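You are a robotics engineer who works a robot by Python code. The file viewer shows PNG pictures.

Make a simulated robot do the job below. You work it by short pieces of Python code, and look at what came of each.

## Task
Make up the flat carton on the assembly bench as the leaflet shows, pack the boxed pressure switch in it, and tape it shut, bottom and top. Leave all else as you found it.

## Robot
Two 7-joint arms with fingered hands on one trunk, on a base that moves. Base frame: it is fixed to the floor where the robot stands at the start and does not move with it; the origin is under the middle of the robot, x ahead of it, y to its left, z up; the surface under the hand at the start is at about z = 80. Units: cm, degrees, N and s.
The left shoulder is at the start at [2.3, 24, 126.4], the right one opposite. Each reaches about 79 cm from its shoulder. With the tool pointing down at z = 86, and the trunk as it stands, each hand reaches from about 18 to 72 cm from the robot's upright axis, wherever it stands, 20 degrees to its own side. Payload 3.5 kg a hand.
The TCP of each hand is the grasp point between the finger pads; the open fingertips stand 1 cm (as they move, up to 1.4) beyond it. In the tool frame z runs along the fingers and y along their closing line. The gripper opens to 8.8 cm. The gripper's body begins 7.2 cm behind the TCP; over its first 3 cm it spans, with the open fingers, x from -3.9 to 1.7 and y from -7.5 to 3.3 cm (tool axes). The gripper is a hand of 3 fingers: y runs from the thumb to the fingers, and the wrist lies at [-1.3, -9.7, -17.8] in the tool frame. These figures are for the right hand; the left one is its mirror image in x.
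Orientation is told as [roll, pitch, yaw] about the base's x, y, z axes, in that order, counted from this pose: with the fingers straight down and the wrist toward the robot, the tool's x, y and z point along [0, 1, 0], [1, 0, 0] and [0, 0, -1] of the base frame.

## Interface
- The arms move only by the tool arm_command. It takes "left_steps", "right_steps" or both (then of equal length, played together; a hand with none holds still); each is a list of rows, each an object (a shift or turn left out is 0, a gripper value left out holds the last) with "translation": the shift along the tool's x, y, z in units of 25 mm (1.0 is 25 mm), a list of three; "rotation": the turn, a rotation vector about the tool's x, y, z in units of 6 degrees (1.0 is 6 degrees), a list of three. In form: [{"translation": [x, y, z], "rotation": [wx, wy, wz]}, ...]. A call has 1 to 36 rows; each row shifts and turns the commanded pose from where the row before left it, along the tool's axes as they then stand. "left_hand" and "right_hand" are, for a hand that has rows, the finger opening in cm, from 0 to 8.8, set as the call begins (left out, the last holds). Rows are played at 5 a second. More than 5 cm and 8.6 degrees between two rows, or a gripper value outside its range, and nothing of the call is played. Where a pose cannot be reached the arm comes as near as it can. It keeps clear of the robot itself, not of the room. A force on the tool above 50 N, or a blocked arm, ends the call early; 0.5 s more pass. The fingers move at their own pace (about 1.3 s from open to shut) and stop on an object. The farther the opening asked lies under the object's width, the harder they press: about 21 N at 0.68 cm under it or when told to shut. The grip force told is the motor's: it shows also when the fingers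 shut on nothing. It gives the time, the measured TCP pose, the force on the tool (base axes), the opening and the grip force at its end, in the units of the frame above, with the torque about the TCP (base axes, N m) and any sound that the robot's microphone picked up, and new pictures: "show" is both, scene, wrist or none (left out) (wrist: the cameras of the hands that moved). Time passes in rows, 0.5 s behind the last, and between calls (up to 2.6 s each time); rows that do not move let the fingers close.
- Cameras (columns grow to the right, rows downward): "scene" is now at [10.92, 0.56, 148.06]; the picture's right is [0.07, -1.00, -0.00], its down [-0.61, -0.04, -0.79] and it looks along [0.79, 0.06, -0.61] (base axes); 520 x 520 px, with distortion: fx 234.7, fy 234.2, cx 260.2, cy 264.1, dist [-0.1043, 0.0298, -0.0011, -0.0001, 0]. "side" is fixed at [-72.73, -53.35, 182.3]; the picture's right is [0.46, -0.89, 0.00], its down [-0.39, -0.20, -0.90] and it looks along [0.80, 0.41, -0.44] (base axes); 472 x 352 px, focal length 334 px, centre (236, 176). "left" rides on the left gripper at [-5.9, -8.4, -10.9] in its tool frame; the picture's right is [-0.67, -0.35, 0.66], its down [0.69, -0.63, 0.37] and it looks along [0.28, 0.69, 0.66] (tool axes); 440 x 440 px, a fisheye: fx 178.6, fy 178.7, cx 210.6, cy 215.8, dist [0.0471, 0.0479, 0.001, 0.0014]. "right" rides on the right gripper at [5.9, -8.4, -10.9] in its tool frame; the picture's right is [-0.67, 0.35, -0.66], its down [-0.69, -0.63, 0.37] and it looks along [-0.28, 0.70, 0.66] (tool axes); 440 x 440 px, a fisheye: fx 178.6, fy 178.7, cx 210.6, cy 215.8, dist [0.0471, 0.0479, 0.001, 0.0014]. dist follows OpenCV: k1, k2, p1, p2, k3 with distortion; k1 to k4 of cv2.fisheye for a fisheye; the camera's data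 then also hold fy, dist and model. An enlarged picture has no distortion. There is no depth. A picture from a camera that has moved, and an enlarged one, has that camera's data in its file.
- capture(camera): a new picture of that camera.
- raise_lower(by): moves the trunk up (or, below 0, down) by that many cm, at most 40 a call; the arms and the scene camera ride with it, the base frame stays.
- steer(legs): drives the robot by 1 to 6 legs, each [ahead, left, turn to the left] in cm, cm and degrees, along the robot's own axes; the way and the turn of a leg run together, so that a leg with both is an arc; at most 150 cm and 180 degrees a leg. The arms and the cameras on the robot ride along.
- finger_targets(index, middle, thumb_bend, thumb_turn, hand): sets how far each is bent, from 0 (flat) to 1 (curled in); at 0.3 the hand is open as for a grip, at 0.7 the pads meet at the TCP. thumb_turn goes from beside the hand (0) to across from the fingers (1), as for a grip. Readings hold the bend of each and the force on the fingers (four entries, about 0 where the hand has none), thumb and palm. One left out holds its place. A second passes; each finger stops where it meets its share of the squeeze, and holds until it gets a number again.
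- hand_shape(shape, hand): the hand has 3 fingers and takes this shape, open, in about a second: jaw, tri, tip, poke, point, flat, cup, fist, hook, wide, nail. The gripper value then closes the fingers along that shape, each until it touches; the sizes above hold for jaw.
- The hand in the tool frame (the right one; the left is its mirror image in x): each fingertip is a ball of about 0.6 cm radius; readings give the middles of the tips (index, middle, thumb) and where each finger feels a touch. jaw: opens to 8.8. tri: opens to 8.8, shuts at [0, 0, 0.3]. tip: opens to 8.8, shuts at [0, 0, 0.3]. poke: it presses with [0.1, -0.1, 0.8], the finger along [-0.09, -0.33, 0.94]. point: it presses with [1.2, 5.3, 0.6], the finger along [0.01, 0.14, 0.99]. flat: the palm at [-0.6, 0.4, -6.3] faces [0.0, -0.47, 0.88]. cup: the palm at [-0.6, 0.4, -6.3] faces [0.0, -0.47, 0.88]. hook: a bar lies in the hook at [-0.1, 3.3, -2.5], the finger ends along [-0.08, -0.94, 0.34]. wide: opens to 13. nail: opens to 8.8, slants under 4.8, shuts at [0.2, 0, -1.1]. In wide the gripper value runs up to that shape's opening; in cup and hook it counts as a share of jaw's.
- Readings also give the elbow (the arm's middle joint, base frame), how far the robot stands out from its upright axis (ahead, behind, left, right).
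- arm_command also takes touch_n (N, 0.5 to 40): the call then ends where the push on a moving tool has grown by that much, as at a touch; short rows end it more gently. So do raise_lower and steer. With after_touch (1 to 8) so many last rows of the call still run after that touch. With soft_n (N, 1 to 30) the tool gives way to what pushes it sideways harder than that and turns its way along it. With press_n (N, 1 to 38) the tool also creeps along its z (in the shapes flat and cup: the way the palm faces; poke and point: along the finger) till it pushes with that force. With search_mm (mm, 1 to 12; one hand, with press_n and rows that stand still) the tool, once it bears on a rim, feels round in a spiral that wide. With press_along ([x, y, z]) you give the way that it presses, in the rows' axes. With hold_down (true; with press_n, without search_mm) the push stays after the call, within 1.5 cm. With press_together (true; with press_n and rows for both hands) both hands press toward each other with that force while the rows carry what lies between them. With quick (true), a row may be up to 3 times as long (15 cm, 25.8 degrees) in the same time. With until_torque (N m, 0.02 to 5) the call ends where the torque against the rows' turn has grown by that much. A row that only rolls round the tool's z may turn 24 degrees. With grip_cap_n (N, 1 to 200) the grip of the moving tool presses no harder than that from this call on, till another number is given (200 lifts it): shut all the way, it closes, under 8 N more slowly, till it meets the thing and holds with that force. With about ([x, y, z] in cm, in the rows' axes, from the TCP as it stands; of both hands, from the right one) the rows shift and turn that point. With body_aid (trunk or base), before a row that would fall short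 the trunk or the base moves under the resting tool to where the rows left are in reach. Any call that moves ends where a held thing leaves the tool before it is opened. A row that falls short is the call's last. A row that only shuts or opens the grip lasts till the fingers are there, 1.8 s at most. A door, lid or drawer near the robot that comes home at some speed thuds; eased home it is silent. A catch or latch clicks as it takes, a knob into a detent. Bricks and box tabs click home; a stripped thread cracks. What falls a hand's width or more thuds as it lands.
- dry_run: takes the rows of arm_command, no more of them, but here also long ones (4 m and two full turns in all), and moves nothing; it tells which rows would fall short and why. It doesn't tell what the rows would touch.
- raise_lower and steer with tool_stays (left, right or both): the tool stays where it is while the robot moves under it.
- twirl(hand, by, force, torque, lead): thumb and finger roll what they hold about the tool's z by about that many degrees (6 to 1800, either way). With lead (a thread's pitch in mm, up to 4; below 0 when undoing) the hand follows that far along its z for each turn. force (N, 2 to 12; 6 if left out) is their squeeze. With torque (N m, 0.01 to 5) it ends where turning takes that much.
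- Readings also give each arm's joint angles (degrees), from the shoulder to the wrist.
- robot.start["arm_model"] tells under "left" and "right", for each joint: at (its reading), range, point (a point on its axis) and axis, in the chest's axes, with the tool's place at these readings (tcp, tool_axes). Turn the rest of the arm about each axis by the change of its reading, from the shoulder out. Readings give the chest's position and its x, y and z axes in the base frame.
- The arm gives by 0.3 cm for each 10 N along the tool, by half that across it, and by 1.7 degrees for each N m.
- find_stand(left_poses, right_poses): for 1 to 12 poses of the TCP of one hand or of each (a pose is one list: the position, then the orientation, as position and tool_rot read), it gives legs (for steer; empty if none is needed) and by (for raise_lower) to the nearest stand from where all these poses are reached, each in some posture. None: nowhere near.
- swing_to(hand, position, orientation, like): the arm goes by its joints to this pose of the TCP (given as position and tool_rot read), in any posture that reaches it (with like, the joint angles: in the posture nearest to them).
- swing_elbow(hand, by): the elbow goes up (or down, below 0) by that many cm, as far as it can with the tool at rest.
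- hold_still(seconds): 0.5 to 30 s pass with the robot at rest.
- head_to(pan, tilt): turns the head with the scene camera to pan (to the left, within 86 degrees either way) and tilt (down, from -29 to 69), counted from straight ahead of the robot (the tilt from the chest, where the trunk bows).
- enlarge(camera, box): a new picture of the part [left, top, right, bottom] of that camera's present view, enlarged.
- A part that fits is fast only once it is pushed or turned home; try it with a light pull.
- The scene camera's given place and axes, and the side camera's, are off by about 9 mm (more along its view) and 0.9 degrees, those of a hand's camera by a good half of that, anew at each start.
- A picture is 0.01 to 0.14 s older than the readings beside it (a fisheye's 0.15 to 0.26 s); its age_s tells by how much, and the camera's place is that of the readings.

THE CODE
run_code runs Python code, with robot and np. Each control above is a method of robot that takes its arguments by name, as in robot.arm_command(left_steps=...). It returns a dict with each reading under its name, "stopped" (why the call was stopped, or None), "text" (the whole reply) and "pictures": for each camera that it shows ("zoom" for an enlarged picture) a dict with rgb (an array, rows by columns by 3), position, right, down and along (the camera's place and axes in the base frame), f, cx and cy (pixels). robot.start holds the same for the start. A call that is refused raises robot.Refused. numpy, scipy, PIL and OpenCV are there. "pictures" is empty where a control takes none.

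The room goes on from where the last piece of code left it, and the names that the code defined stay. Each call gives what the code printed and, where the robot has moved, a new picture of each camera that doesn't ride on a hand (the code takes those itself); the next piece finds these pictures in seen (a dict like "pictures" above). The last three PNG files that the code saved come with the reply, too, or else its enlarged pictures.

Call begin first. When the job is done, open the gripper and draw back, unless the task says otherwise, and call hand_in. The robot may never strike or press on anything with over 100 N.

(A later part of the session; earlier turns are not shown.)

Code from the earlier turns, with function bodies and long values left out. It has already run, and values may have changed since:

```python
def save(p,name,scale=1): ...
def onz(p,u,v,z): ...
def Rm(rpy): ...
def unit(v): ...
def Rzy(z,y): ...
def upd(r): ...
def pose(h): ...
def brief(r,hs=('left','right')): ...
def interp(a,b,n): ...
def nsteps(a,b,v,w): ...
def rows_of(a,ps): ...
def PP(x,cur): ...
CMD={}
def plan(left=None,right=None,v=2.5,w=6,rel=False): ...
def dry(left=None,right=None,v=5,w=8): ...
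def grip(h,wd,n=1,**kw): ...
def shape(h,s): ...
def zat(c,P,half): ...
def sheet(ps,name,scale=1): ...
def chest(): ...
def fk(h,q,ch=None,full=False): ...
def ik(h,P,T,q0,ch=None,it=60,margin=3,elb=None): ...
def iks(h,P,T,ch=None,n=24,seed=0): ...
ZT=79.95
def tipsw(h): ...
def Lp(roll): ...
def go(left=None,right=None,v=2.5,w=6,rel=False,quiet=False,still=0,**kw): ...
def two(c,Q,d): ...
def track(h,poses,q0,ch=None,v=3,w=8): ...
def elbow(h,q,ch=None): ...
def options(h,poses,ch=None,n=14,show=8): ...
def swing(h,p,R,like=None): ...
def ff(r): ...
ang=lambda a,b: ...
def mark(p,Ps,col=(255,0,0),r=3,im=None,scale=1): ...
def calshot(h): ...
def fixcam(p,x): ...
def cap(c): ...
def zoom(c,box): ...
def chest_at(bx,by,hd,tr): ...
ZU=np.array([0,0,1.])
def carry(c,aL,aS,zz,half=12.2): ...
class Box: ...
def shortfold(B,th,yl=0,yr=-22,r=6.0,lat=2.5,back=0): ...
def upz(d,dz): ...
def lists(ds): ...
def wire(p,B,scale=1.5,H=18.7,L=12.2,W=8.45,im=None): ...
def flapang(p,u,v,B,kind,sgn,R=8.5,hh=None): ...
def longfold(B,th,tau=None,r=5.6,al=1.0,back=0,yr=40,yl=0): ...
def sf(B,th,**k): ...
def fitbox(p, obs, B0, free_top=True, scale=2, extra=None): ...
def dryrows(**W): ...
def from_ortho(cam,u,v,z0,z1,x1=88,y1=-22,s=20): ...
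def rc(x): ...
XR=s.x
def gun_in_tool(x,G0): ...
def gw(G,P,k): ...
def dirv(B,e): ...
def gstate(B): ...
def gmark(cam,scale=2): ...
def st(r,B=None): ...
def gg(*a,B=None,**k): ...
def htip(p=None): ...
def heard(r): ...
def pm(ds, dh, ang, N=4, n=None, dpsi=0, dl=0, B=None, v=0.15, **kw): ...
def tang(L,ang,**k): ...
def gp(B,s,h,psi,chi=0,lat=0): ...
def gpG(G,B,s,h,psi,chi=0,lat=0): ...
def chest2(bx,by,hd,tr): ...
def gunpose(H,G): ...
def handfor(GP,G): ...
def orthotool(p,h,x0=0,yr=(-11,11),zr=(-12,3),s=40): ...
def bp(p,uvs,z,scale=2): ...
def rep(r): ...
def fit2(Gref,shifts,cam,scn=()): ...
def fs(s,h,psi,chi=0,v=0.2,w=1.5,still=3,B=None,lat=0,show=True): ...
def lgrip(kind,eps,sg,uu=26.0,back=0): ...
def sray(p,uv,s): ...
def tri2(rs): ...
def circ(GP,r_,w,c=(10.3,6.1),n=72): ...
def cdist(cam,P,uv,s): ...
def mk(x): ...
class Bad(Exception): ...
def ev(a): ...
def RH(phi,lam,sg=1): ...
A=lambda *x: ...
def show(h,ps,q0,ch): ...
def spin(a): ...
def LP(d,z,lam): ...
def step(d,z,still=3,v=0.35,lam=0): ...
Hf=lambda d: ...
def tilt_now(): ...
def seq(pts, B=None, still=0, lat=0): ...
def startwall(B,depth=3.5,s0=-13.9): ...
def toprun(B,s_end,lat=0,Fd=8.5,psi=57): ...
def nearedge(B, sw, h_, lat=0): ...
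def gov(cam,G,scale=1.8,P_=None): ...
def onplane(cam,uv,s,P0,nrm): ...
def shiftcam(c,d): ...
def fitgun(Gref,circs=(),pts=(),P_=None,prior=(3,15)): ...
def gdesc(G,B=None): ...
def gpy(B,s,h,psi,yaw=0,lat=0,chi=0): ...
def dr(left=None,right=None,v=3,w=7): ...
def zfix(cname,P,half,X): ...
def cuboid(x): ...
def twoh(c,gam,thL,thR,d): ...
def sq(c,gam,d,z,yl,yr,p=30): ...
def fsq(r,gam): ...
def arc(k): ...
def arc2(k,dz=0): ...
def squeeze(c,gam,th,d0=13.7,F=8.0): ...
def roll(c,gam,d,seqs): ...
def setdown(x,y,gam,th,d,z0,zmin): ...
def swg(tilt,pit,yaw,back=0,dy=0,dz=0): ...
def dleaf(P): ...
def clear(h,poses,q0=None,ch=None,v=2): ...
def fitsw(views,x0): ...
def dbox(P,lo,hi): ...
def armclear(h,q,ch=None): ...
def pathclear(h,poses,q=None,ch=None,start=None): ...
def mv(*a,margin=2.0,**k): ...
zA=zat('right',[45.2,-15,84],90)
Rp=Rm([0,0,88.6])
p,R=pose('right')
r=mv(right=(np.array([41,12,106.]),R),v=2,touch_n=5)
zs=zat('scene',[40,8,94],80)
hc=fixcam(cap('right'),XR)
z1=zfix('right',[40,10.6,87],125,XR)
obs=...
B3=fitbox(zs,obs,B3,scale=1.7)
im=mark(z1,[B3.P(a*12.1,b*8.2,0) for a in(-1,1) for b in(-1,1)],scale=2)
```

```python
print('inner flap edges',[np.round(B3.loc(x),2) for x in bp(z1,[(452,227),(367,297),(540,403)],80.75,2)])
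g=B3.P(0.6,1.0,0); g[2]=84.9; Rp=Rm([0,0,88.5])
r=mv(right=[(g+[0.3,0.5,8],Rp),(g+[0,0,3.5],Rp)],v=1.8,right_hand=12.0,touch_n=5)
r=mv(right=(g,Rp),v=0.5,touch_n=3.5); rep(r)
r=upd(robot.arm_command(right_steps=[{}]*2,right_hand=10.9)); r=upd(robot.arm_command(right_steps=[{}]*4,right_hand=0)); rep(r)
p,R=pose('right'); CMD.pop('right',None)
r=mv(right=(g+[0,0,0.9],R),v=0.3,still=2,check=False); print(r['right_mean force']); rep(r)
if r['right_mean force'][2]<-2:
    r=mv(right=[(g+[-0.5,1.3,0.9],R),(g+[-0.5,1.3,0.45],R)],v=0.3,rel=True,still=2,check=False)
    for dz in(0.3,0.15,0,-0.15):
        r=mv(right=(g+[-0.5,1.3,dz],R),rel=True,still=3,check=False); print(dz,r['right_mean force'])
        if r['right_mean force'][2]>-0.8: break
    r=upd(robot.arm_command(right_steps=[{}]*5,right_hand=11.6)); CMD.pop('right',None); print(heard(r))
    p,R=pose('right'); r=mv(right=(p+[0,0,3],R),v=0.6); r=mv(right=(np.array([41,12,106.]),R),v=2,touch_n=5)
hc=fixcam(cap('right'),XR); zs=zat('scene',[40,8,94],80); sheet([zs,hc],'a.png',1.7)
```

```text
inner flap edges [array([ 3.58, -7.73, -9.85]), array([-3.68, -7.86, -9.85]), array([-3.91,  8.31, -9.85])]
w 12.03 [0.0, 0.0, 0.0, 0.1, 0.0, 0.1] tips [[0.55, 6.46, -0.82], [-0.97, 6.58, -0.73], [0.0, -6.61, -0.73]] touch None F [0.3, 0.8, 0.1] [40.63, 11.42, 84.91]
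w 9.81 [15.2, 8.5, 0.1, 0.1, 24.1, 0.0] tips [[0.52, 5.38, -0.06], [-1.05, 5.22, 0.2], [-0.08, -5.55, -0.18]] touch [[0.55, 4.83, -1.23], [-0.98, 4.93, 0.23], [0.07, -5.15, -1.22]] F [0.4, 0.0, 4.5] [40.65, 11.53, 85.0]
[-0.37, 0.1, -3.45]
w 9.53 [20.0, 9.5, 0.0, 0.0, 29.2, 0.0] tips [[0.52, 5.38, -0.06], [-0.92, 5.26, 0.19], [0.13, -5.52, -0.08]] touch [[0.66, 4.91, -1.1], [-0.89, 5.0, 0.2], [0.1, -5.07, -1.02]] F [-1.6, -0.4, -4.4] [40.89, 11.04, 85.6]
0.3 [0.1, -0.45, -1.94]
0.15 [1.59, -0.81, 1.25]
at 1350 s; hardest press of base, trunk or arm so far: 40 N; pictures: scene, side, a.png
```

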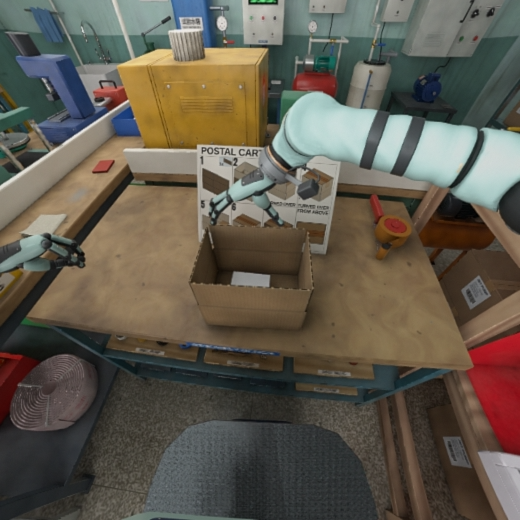

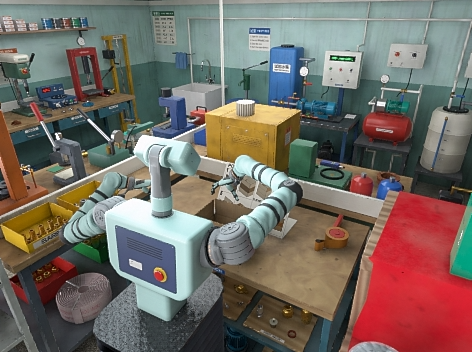

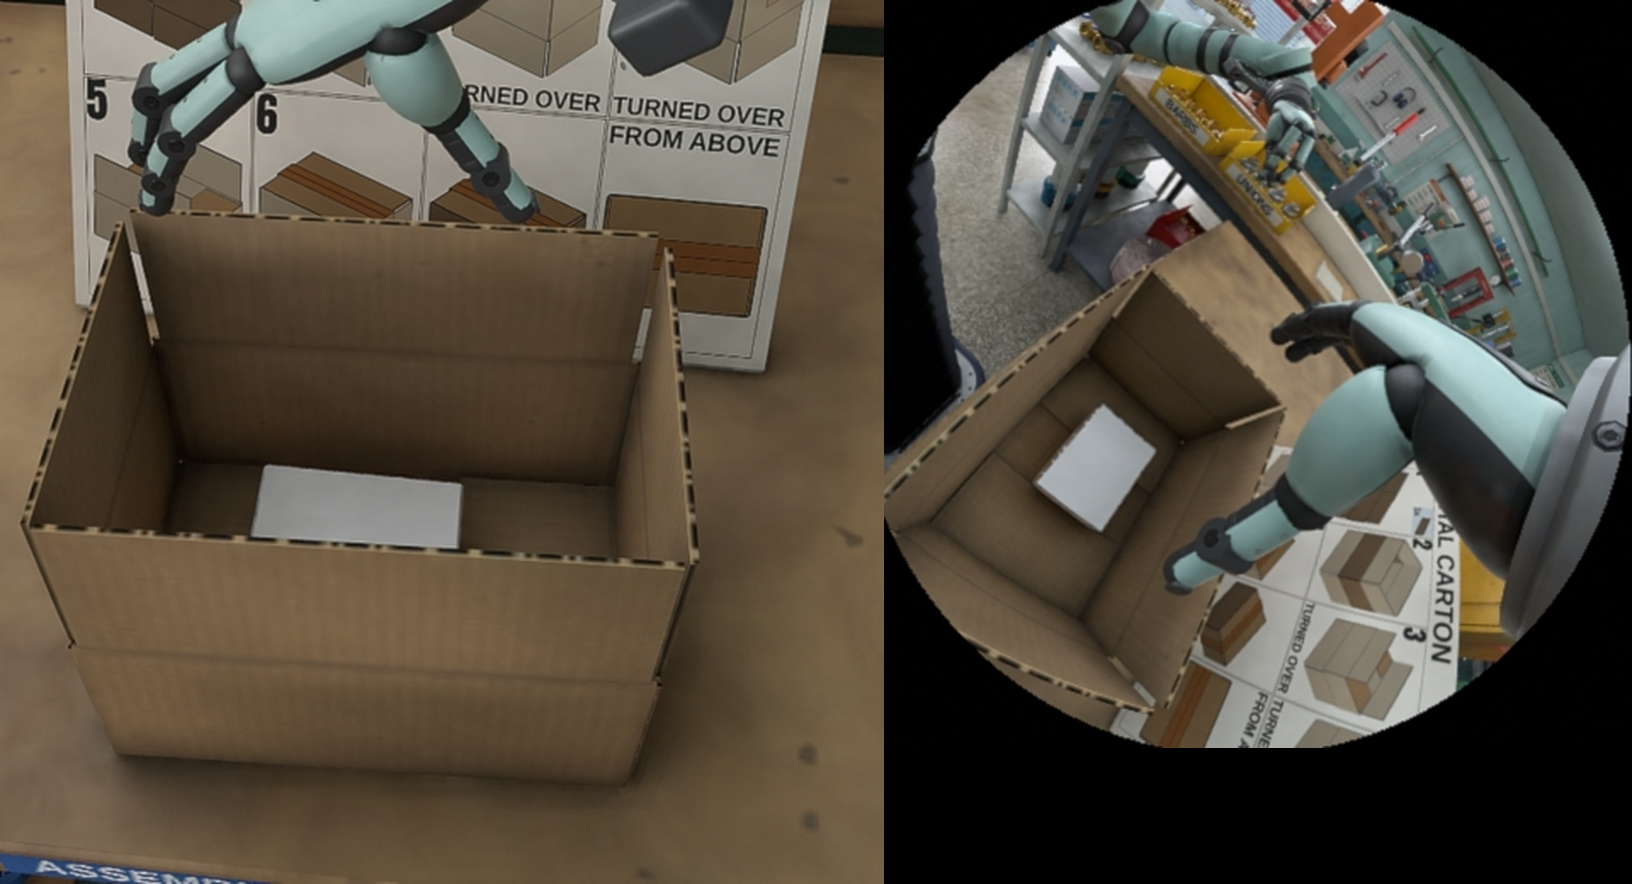

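```python
BT=Box(B3.c[:2],B3.gam,90.4)
shape('right','jaw')
RS=Rm([0,-50,-80]); stop=BT.P(13.4,0,-3.2)
a=sf(BT,-4,back=1.2)['right']
r=mv(left=[(stop+[0,8,8],RS),(stop+[0,1.5,0],RS)],right=[(a[0]+[0,0,9],a[1]),a],left_hand=0,right_hand=0,v=2.2); brief(r)
r=mv(left=(stop+[0,-0.3,0],RS),v=0.2,touch_n=1.2); print(BT.loc(pose('left')[0]),r['left_touch'])
print(pathclear('right',[sf(BT,t)['right'] for t in(0,30,60,90,123)]),dr(right=[sf(BT,t)['right'] for t in(0,30,60,90,123)]))
zs=zat('scene',[40,10,94],100); sheet([zs,cap('right')],'a.png',1.7)
```

```text
L [40.1  25.43 87.35] [  0.2 -50.1 -79.9] F [0.  0.1 0.3] M [-0.02  0.    0.  ] w 0.0 g 21.3 elb [ 9. 44. 94.]
R [42.12 -4.42 96.04] [ 0.2 -0.3 66.5] F [-0.4  0.5  0.4] M [0.01 0.04 0.  ] w 0.01 g 21.3 elb [ 21. -35. 121.]
STOPPED: stopped in row 9 (left hand): the force on the tool changed by as much as was asked; the commanded pose now lies on the row's line, as far along as the tool got
L [40.03 23.96 86.95] [  0.  -50.  -80.3] F [-0.2  1.2 -0.2] M [ 0.   -0.03  0.  ] w 0.0 g 5.3 elb [ 9. 43. 93.]
  > left_touch: [-, [0.92, 1.6, 0.0], -]
[13.27 -0.05 -3.45] [None, [0.92, 1.6, 0.0], None]
((np.float64(15.5), 'rack', array([ 22., -34., 121.])), array([ 79.34,  45.04, -87.13,  90.62,  97.1 , -38.43,   3.88])) every row is in reach
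at 1357 s; hardest press of base, trunk or arm so far: 40 N; pictures: scene, side, a.png
```

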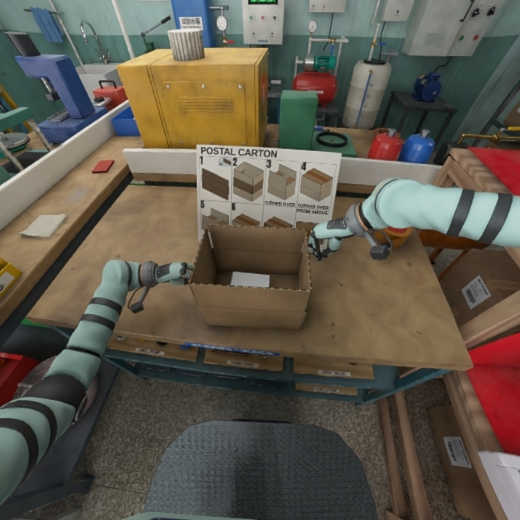

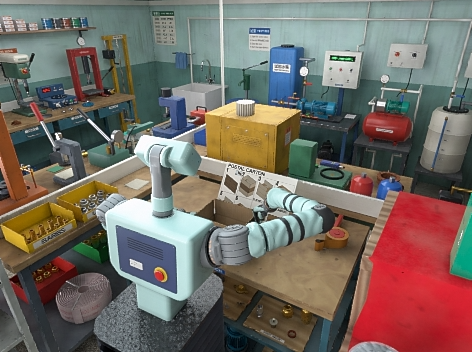

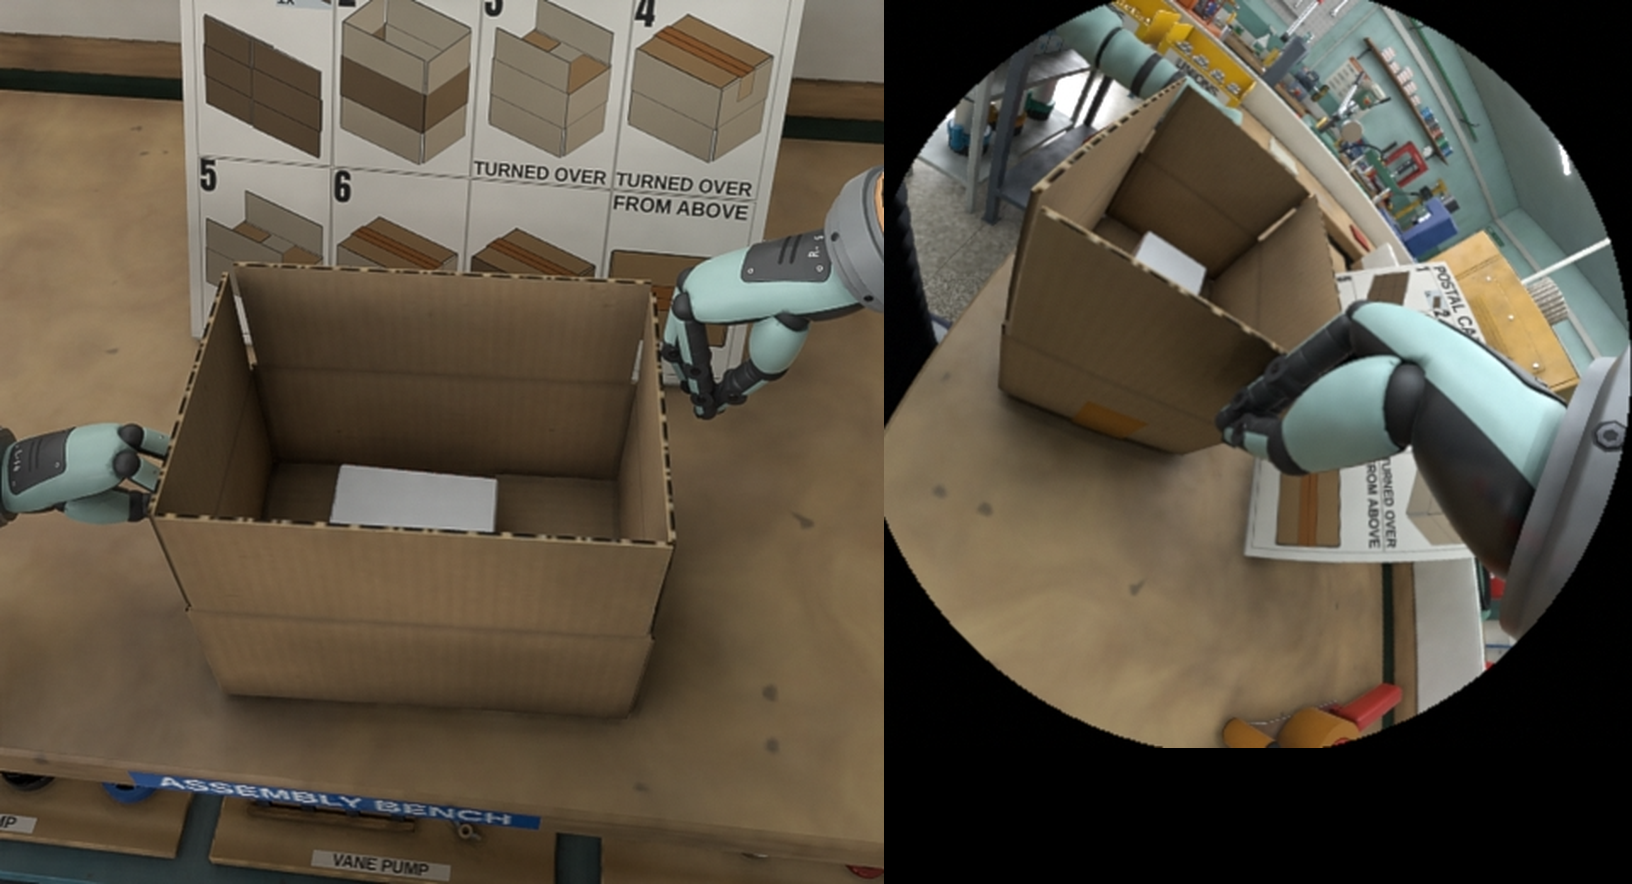

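```python
for grp in([0,15,30],[45,60,75],[90,100,110],[117,123]):
    r=mv(right=[sf(BT,t)['right'] for t in grp],v=0.8,touch_n=8,still=1); print(grp[-1],r['right_force'],r['left_force'],r['right_touch'],np.round(BT.loc(pose('right')[0]),1))
    if r['bad']: break
zA=zat('scene',[40,10,94],80); cA=cap('right')
p,R=pose('right'); r=mv(right=(p+[0,0.5,7],R),v=0.8)
zs=zat('scene',[40,10,94],80); hc=fixcam(cap('right'),XR); sheet([zA,zs],'a.png',1.7); sheet([cA,hc],'b.png',1.7)
```

```text
30 [0.7, -3.5, 0.8] [-0.2, 1.7, -0.3] [None, [-1.04, 2.77, -1.55], None] [-10.3   2.8   5.6]
Traceback (most recent call last):
  File "code266", line 3, in <module>
    r=mv(right=[sf(BT,t)['right'] for t in grp],v=0.8,touch_n=8,still=1); print(grp[-1],r['right_force'],r['left_force'],r['right_touch'],np.round(BT.loc(pose('right')[0]),1))
                                                                                                                         ~^^^^^^^^^^^^^^^
KeyError: 'right_touch'
at 1363 s; hardest press of base, trunk or arm so far: 40 N; pictures: scene, side
```

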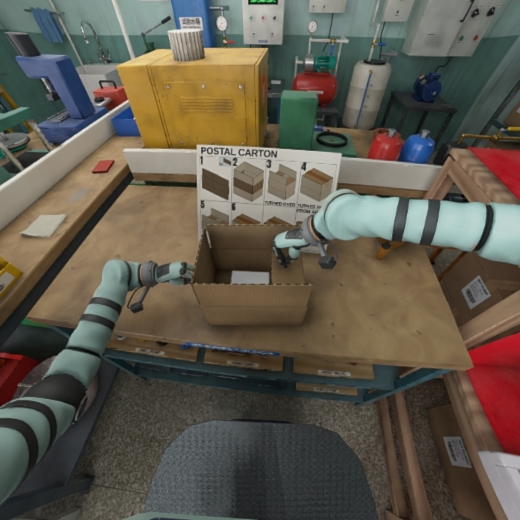

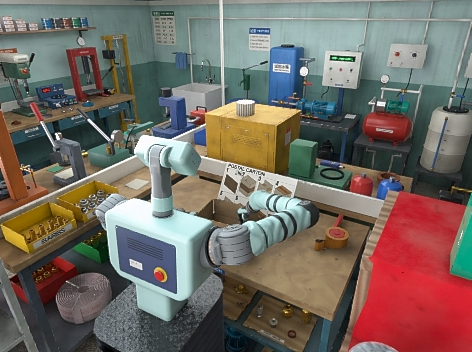

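```python
print(r['stopped'],r['right_force'],r['left_force'],r['right_finger forces'],np.round(BT.loc(pose('right')[0]),1))
zA=zat('scene',[40,10,94],80); cA=cap('right'); sheet([zA,cA],'a.png',1.7)
```

```text
None [-0.8, -1.8, 2.4] [-0.2, 2.0, 0.0] [0.0, 0.1, 0.0, 0.0, 0.0, 0.0] [-7.   2.9  2.3]
at 1365 s; hardest press of base, trunk or arm so far: 40 N; pictures: a.png
```

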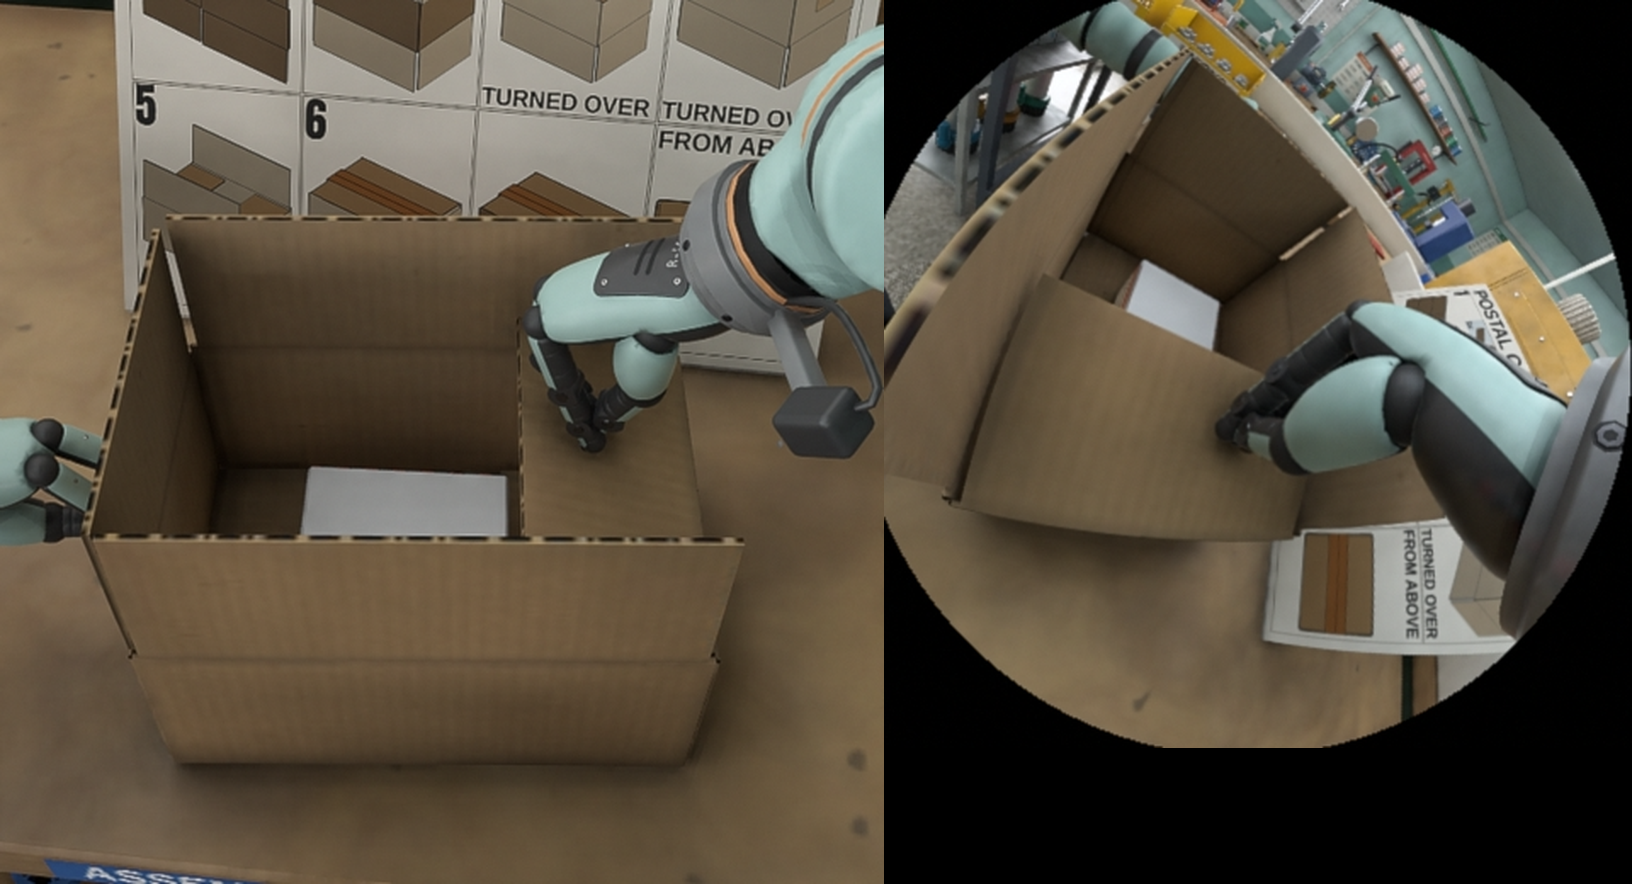

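```python
obs=[((12.1,-8.6,('z',ZT)),(178,763)),((-12.1,-8.6,('z',ZT)),(688,765)),((12.1,-8.6,0),(130,655)),((-12.1,-8.6,0),(721,659)),((11.85,8.35,0),(191,348))]
B4=fitbox(zA,obs,B3,scale=1.7); BT=Box(B4.c[:2],B4.gam,90.4); print(BT.loc(pose('right')[0]))
Rk=pose('right')[1]
for grp in([90,100,110],[117,123]):
    r=mv(right=[(sf(BT,t)['right'][0],Rk) for t in grp],v=0.6,touch_n=8,still=1); print(grp[-1],r['right_force'],r['left_force'],np.round(BT.loc(pose('right')[0]),1))
    if r['bad']: break
zA=zat('scene',[40,10,94],80); cA=fixcam(cap('right'),XR)
p,R=pose('right'); r=mv(right=(p+[0,0.5,7],R),v=0.8)
zs=zat('scene',[40,10,94],80); hc=fixcam(cap('right'),XR); sheet([zA,zs],'a.png',1.7); sheet([cA,hc],'b.png',1.7)
```

```text
fit [40.28 10.69 87.91 90.57  1.    1.  ] res [-2.  0. -2.  0.  0.  0.  1. -2.  2.  1.]
[-7.19  1.9   2.35]
110 [0.3, 0.3, 3.8] [-0.4, 0.5, 1.3] [-6.7  2.7 -1.4]
123 [-0.3, 0.1, 4.5] [0.2, 0.3, 0.0] [-7.2  2.8 -2.6]
at 1375 s; hardest press of base, trunk or arm so far: 40 N; pictures: scene, side, a.png, b.png
```

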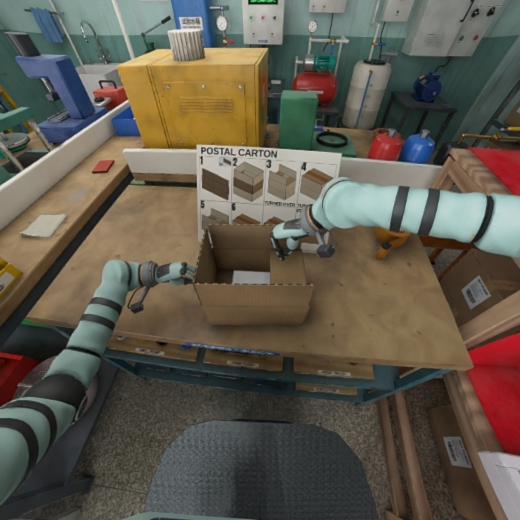

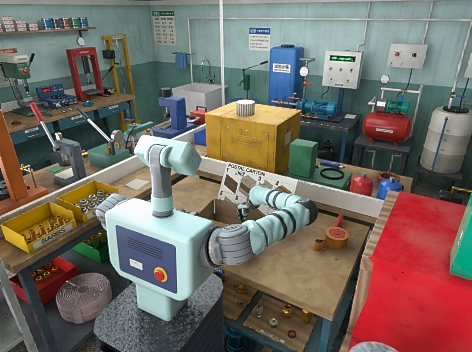

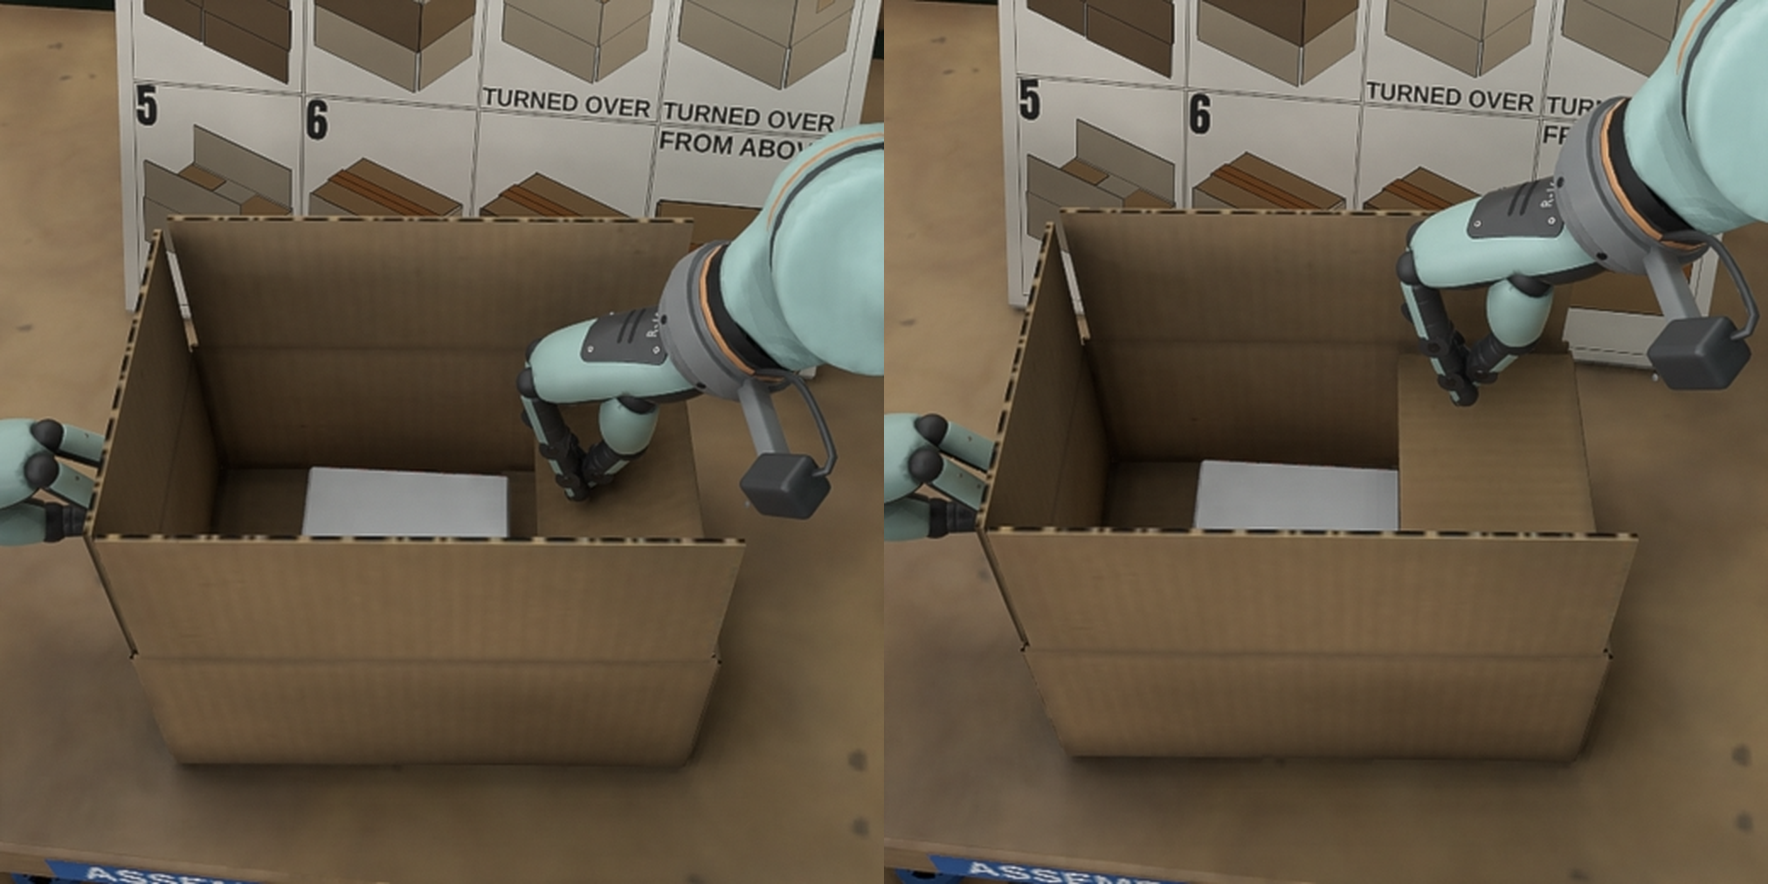

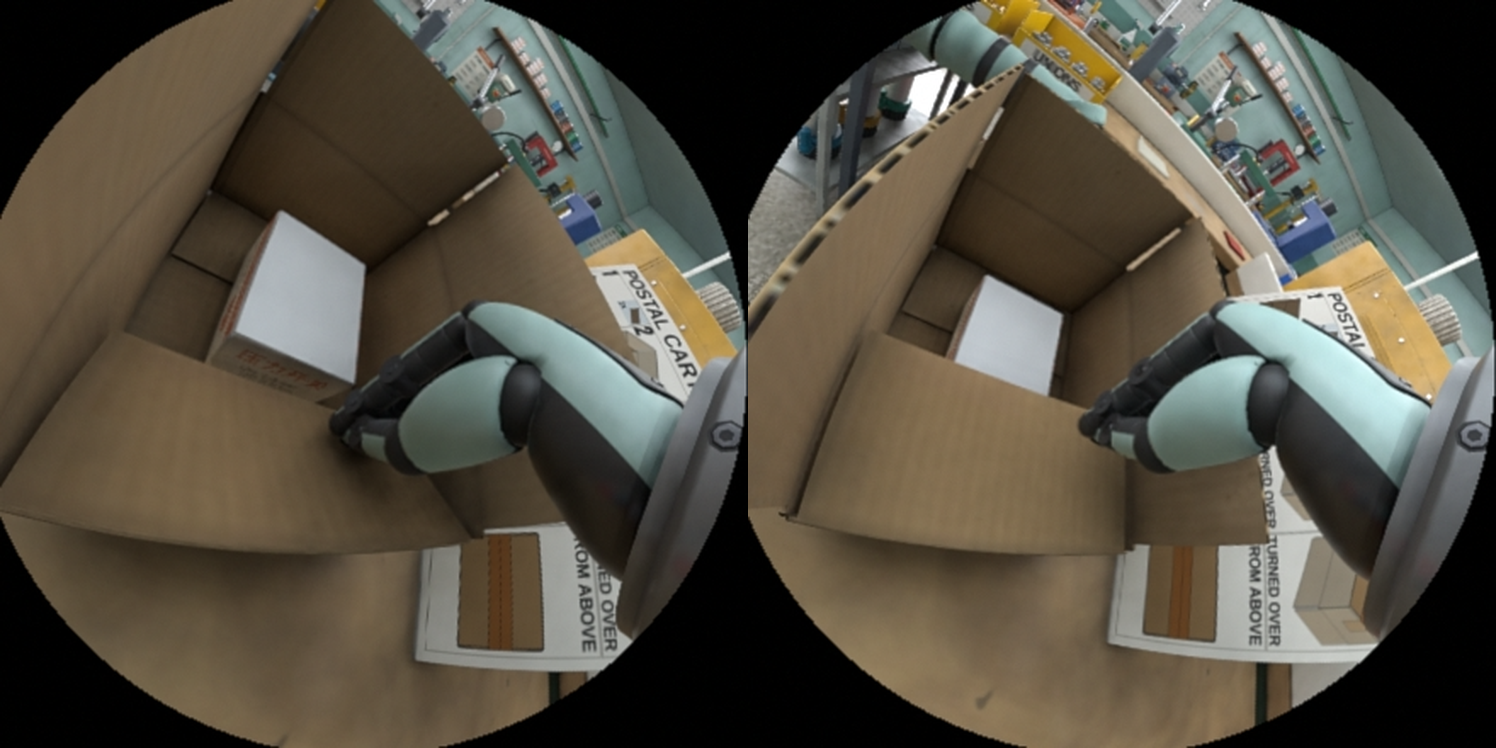

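```python
cs=[BT.loc(x) for x in bp(zA,[(311,467),(508,476)],86.2,1.7)]+[BT.loc(x) for x in bp(cA,[(281,211),(366,263),(355,385),(236,331)],86.2,1.7)]; print(np.round(cs,2))
Rh=Rm([0,20,180-BT.gam]); tip=np.array([-0.2,3.6,0.3])
def hook(s,z,lat=0.4): P=BT.P(s,lat,0); P[2]=z; return P-Rh@tip,Rh
sL=max(cs[0][0],cs[2][0],cs[3][0]); print(sL)
r=mv(right=[hook(2,97),hook(sL+1.3,95),hook(sL+1.3,89)],v=1.5,w=4,right_hand=6.0,touch_n=4); brief(r,['right'])
print([np.round(BT.loc(t),1) for t in tipsw('right')])
zs=zat('scene',[40,10,94],80); hc=fixcam(cap('right'),XR); sheet([zs,hc],'a.png',1.7)
```

```text
[[ 6.22  4.39 -4.2 ]
 [-3.67  3.87 -4.2 ]
 [ 6.54 -2.78 -4.2 ]
 [ 6.77  4.74 -4.2 ]
 [-3.81  4.08 -4.2 ]
 [-3.51 -3.07 -4.2 ]]
6.772485203805753
R [40.25 15.45 90.65] [-0.2 19.7 92.5] F [-0.1 -0.2  0.2] M [-0.01 -0.03 -0.06] w 5.82 g 0.0 elb [ 27. -12. 118.]
[array([ 8. , -0.4, -1.2]), array([ 8. ,  1. , -1.1]), array([1.2, 0.2, 1.3])]
at 1384 s; hardest press of base, trunk or arm so far: 40 N; pictures: scene, side, a.png
```

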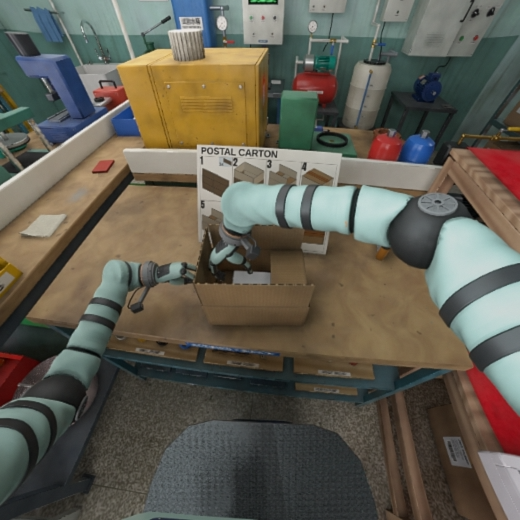

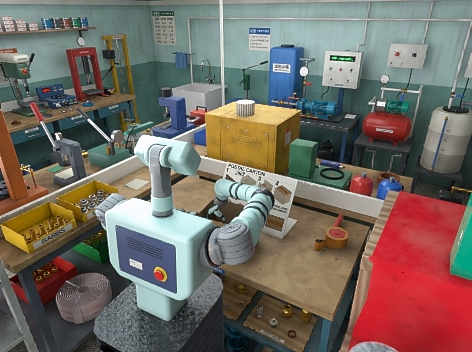

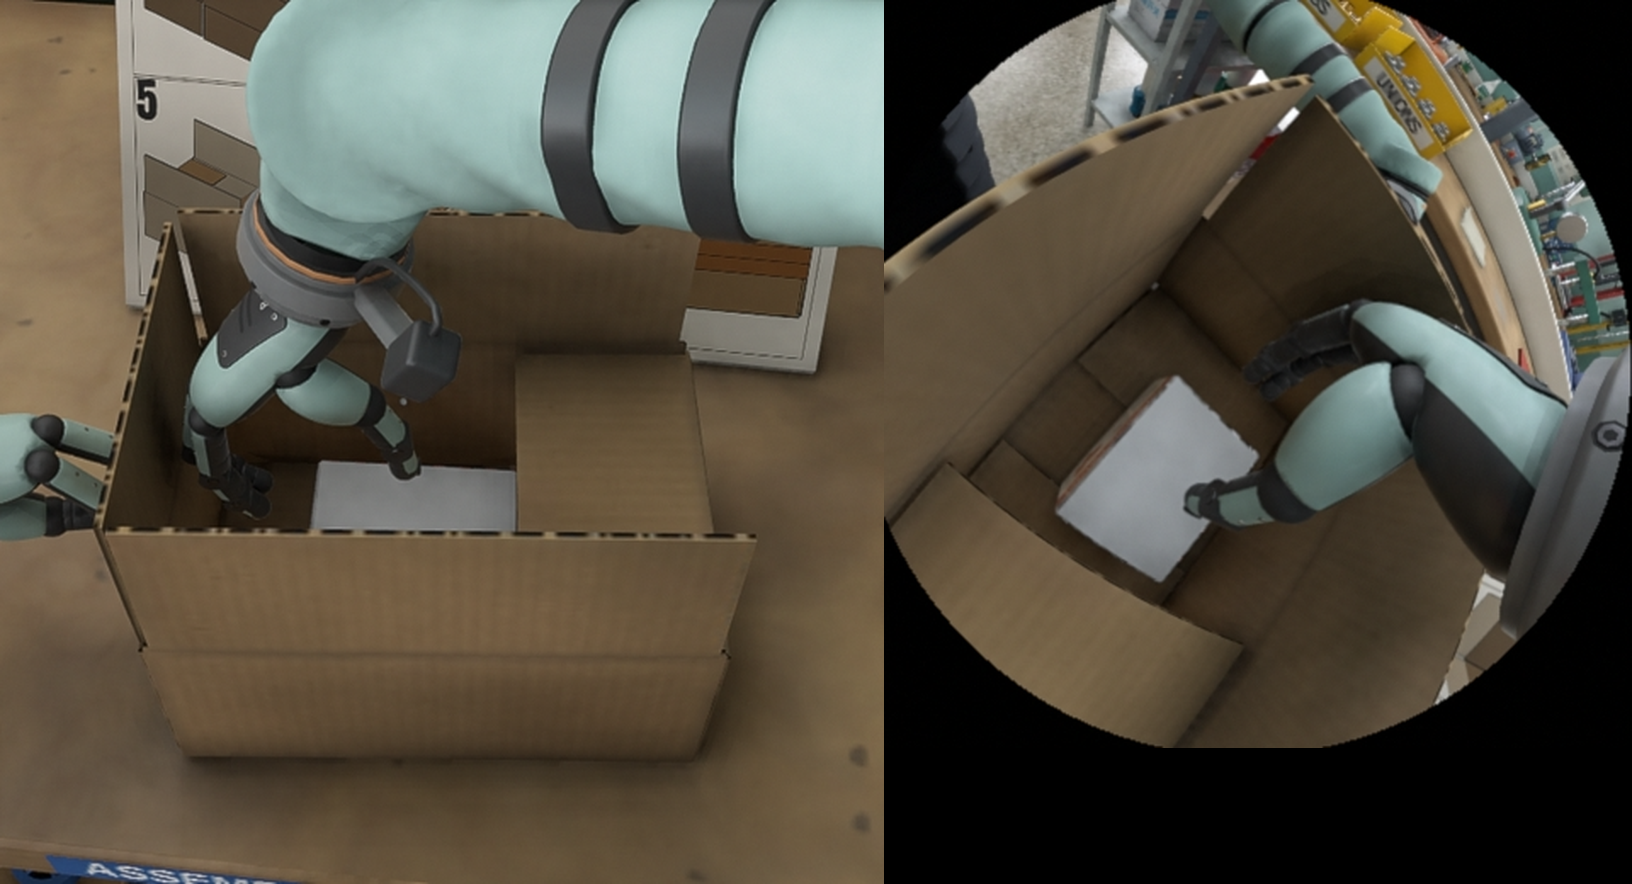

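```python
def hook2(s,z,pit,op,lat=0.6):
    R=Rm([0,pit,180-BT.gam]); P=BT.P(s,lat,0); P[2]=z; return P-R@np.array([-0.2,op/2+0.6,0.35]),R
r=mv(right=hook2(7.7,85.0,20,6),v=0.6,touch_n=3); print(r['right_force'],[np.round(BT.loc(t),1) for t in tipsw('right')])
if r['bad']: raise Bad('touch')
r=mv(right=hook2(6.0,85.0,24,6),v=0.25,w=1,touch_n=5,still=1); print(r['right_force'],r.get('right_touch'))
r=mv(right=hook2(6.0,85.0,27,4.6),v=0.15,w=1,right_hand=4.6,still=2,check=False); print(r['right_force'],[np.round(BT.loc(t),1) for t in tipsw('right')])
r=mv(right=hook2(4.55,85.0,27,4.6),v=0.25,touch_n=5,still=1); print(r['right_force'],r.get('right_touch'),[np.round(BT.loc(t),1) for t in tipsw('right')])
r=mv(right=[hook2(5.2,85.3,27,4.6),hook2(5.0,93,22,4.6)],v=1.0)
zs=zat('scene',[40,10,94],80); hc=fixcam(cap('right'),XR); sheet([zs,hc],'a.png',1.7)
```

```text
[0.2, 0.0, 0.4] [array([ 7.6, -0.1, -5.3]), array([ 7.6,  1.3, -5.3]), array([ 0.8,  0.4, -2.8])]
[0.0, 1.4, -0.4] [[0.52, 3.12, 0.5], [-0.91, 3.13, 0.48], None]
[-0.7, 1.0, 0.2] [array([ 5.9,  0.1, -5.4]), array([ 6.1,  1.5, -5.4]), array([ 0.9,  0.6, -2.6])]
[1.1, 2.2, 0.2] [[0.54, 2.42, 0.47], [-0.92, 2.37, 0.61], None] [array([ 4.6, -0.2, -5.2]), array([ 4.6,  1.1, -5.4]), array([-0.4,  0.2, -2.5])]
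at 1393 s; hardest press of base, trunk or arm so far: 40 N; pictures: scene, side, a.png
```

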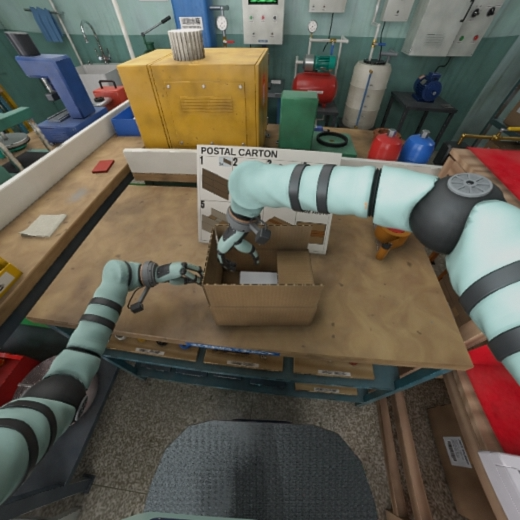

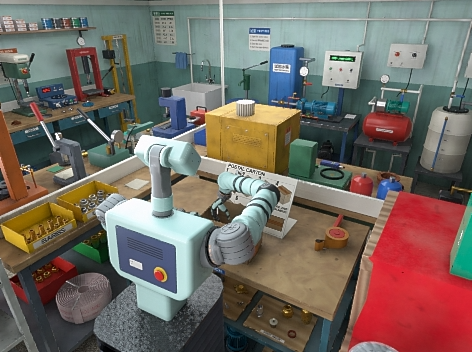

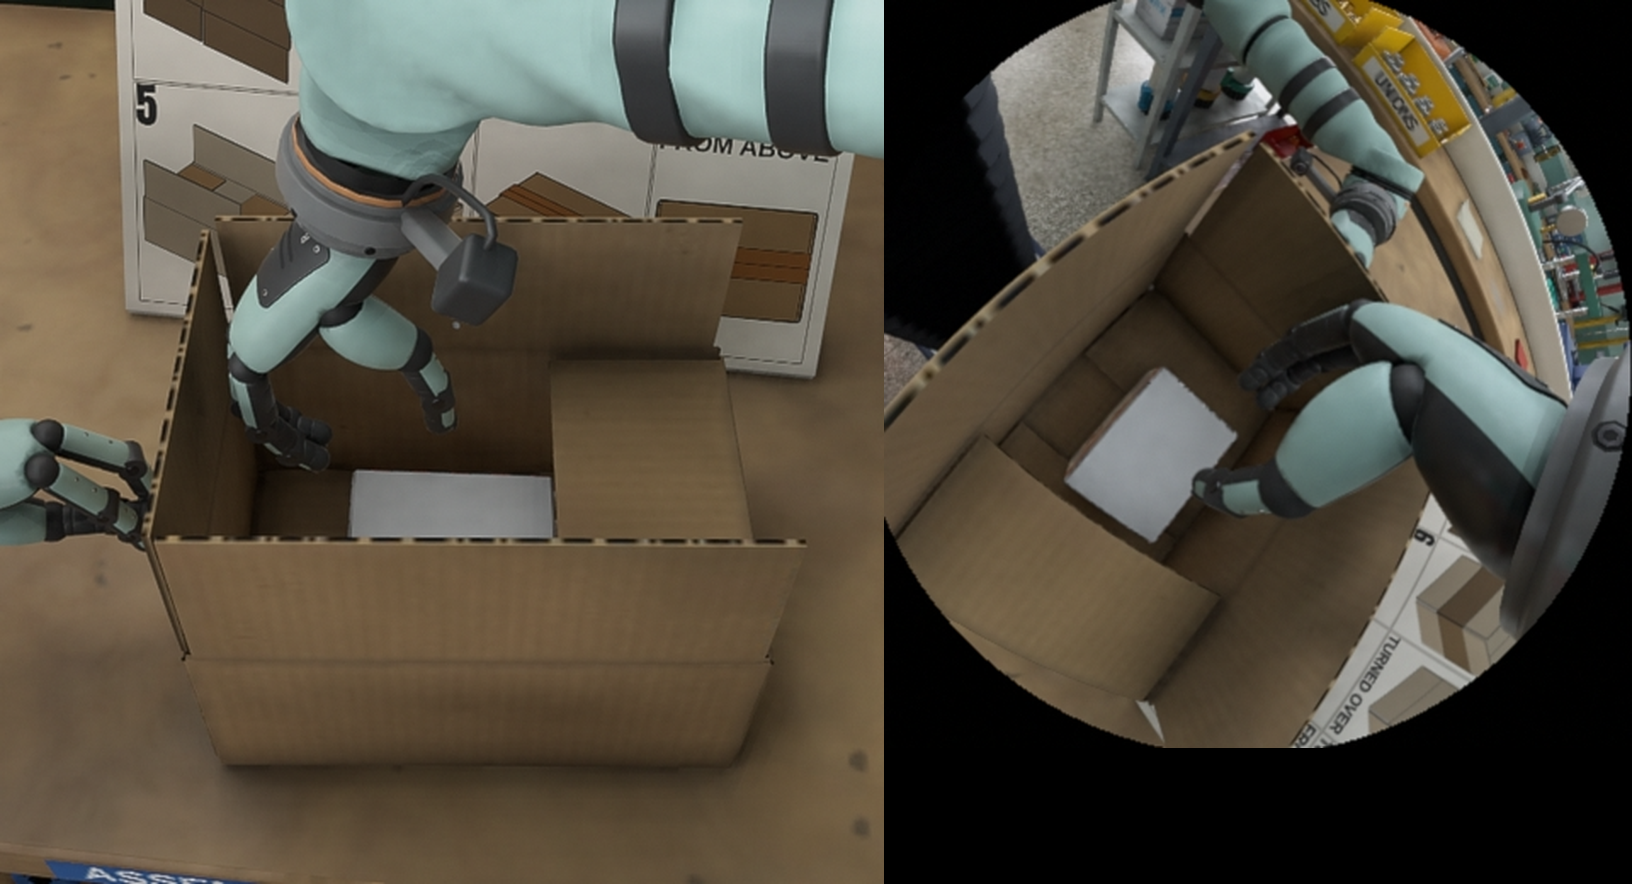

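```python
obs=[((12.1,-8.6,('z',ZT)),(221,765)),((-12.1,-8.6,('z',ZT)),(738,767)),((12.1,-8.6,0),(183,657)),((-12.1,-8.6,0),(773,661))]
B4=fitbox(zs,obs,B4,scale=1.7); BT=Box(B4.c[:2],B4.gam,90.4)
z1=zfix('right',BT.P(0,0,-7),70,XR); save(z1,'a.png',2)
print([np.round(BT.loc(x),2) for x in bp(zs,[(354,471),(551,477)],86.1,1.7)])
```

```text
fit [40.32  8.53 88.   90.4   1.01  1.  ] res [ 0. -1. -4. -0.  0.  1.  4.  0.]
[array([ 6.22,  4.27, -4.3 ]), array([-3.65,  3.95, -4.3 ])]
at 1393 s; hardest press of base, trunk or arm so far: 40 N; pictures: a.png
```

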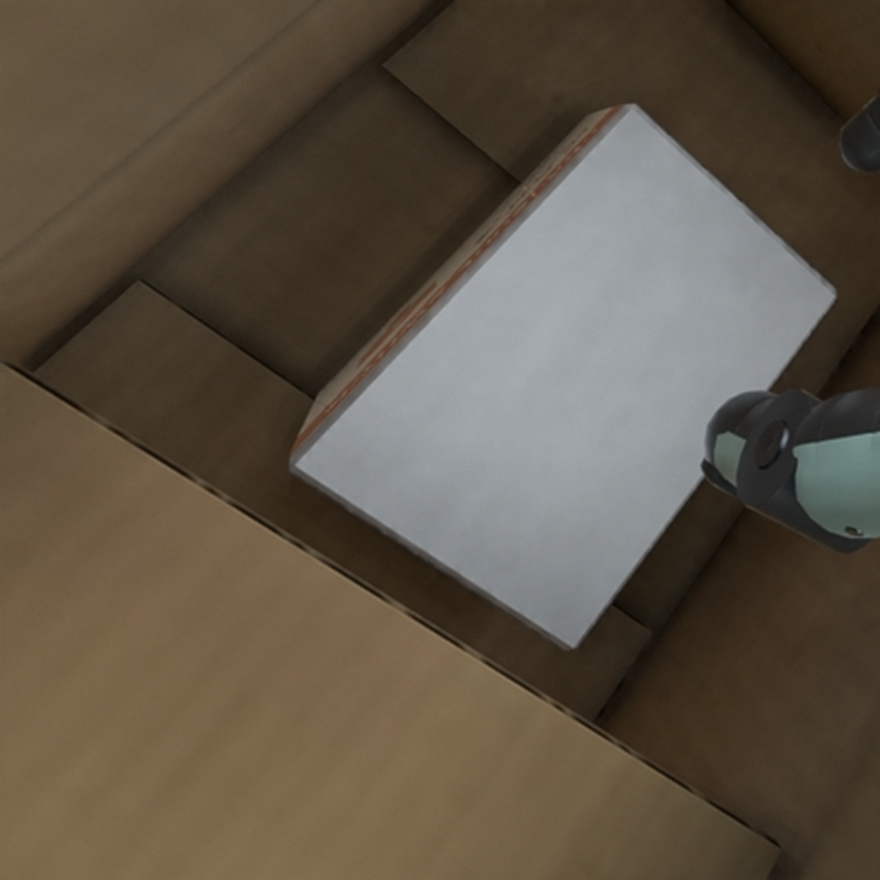

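```python
p,R=pose('right'); Rw=Rm([0,20,90-BT.gam]); g=BT.P(2.0,0.55,0); g[2]=83.35
up=g.copy(); up[2]=103
r=mv(right=[(np.array([p[0],p[1]-1,103.]),R),(up,Rw)],v=2,w=6); shape('right','wide')
r=mv(right=(g+8*ZU,Rw),v=1.8,right_hand=9.7,touch_n=4); brief(r,['right'])
print([np.round(BT.loc(t),1) for t in tipsw('right')])
SW=np.array([*BT.P(1.3,0.5,0)[:2],90-BT.gam-1.8,7.3,9.9,6.1]); cb=cuboid(SW); pts=[cb(a,b,1) for a in(-1,1) for b in(-1,1)]
zs=zat('scene',[40,10,94],80); hc=fixcam(cap('right'),XR); sheet([mark(zs,pts,scale=1.7),mark(hc,pts,scale=1.7)],'a.png')
```

```text
R [40.94 10.49 91.37] [ 0.2 20.1  2.1] F [-0.4  0.5 -0.6] M [-0.02 -0.01  0.  ] w 9.79 g 0.0 elb [ 27. -12. 128.]
[array([ 2.4,  5.8, -0.9]), array([ 1. ,  5.7, -1. ]), array([ 1.9, -4.3,  2.9])]
at 1403 s; hardest press of base, trunk or arm so far: 40 N; pictures: scene, side, a.png
```

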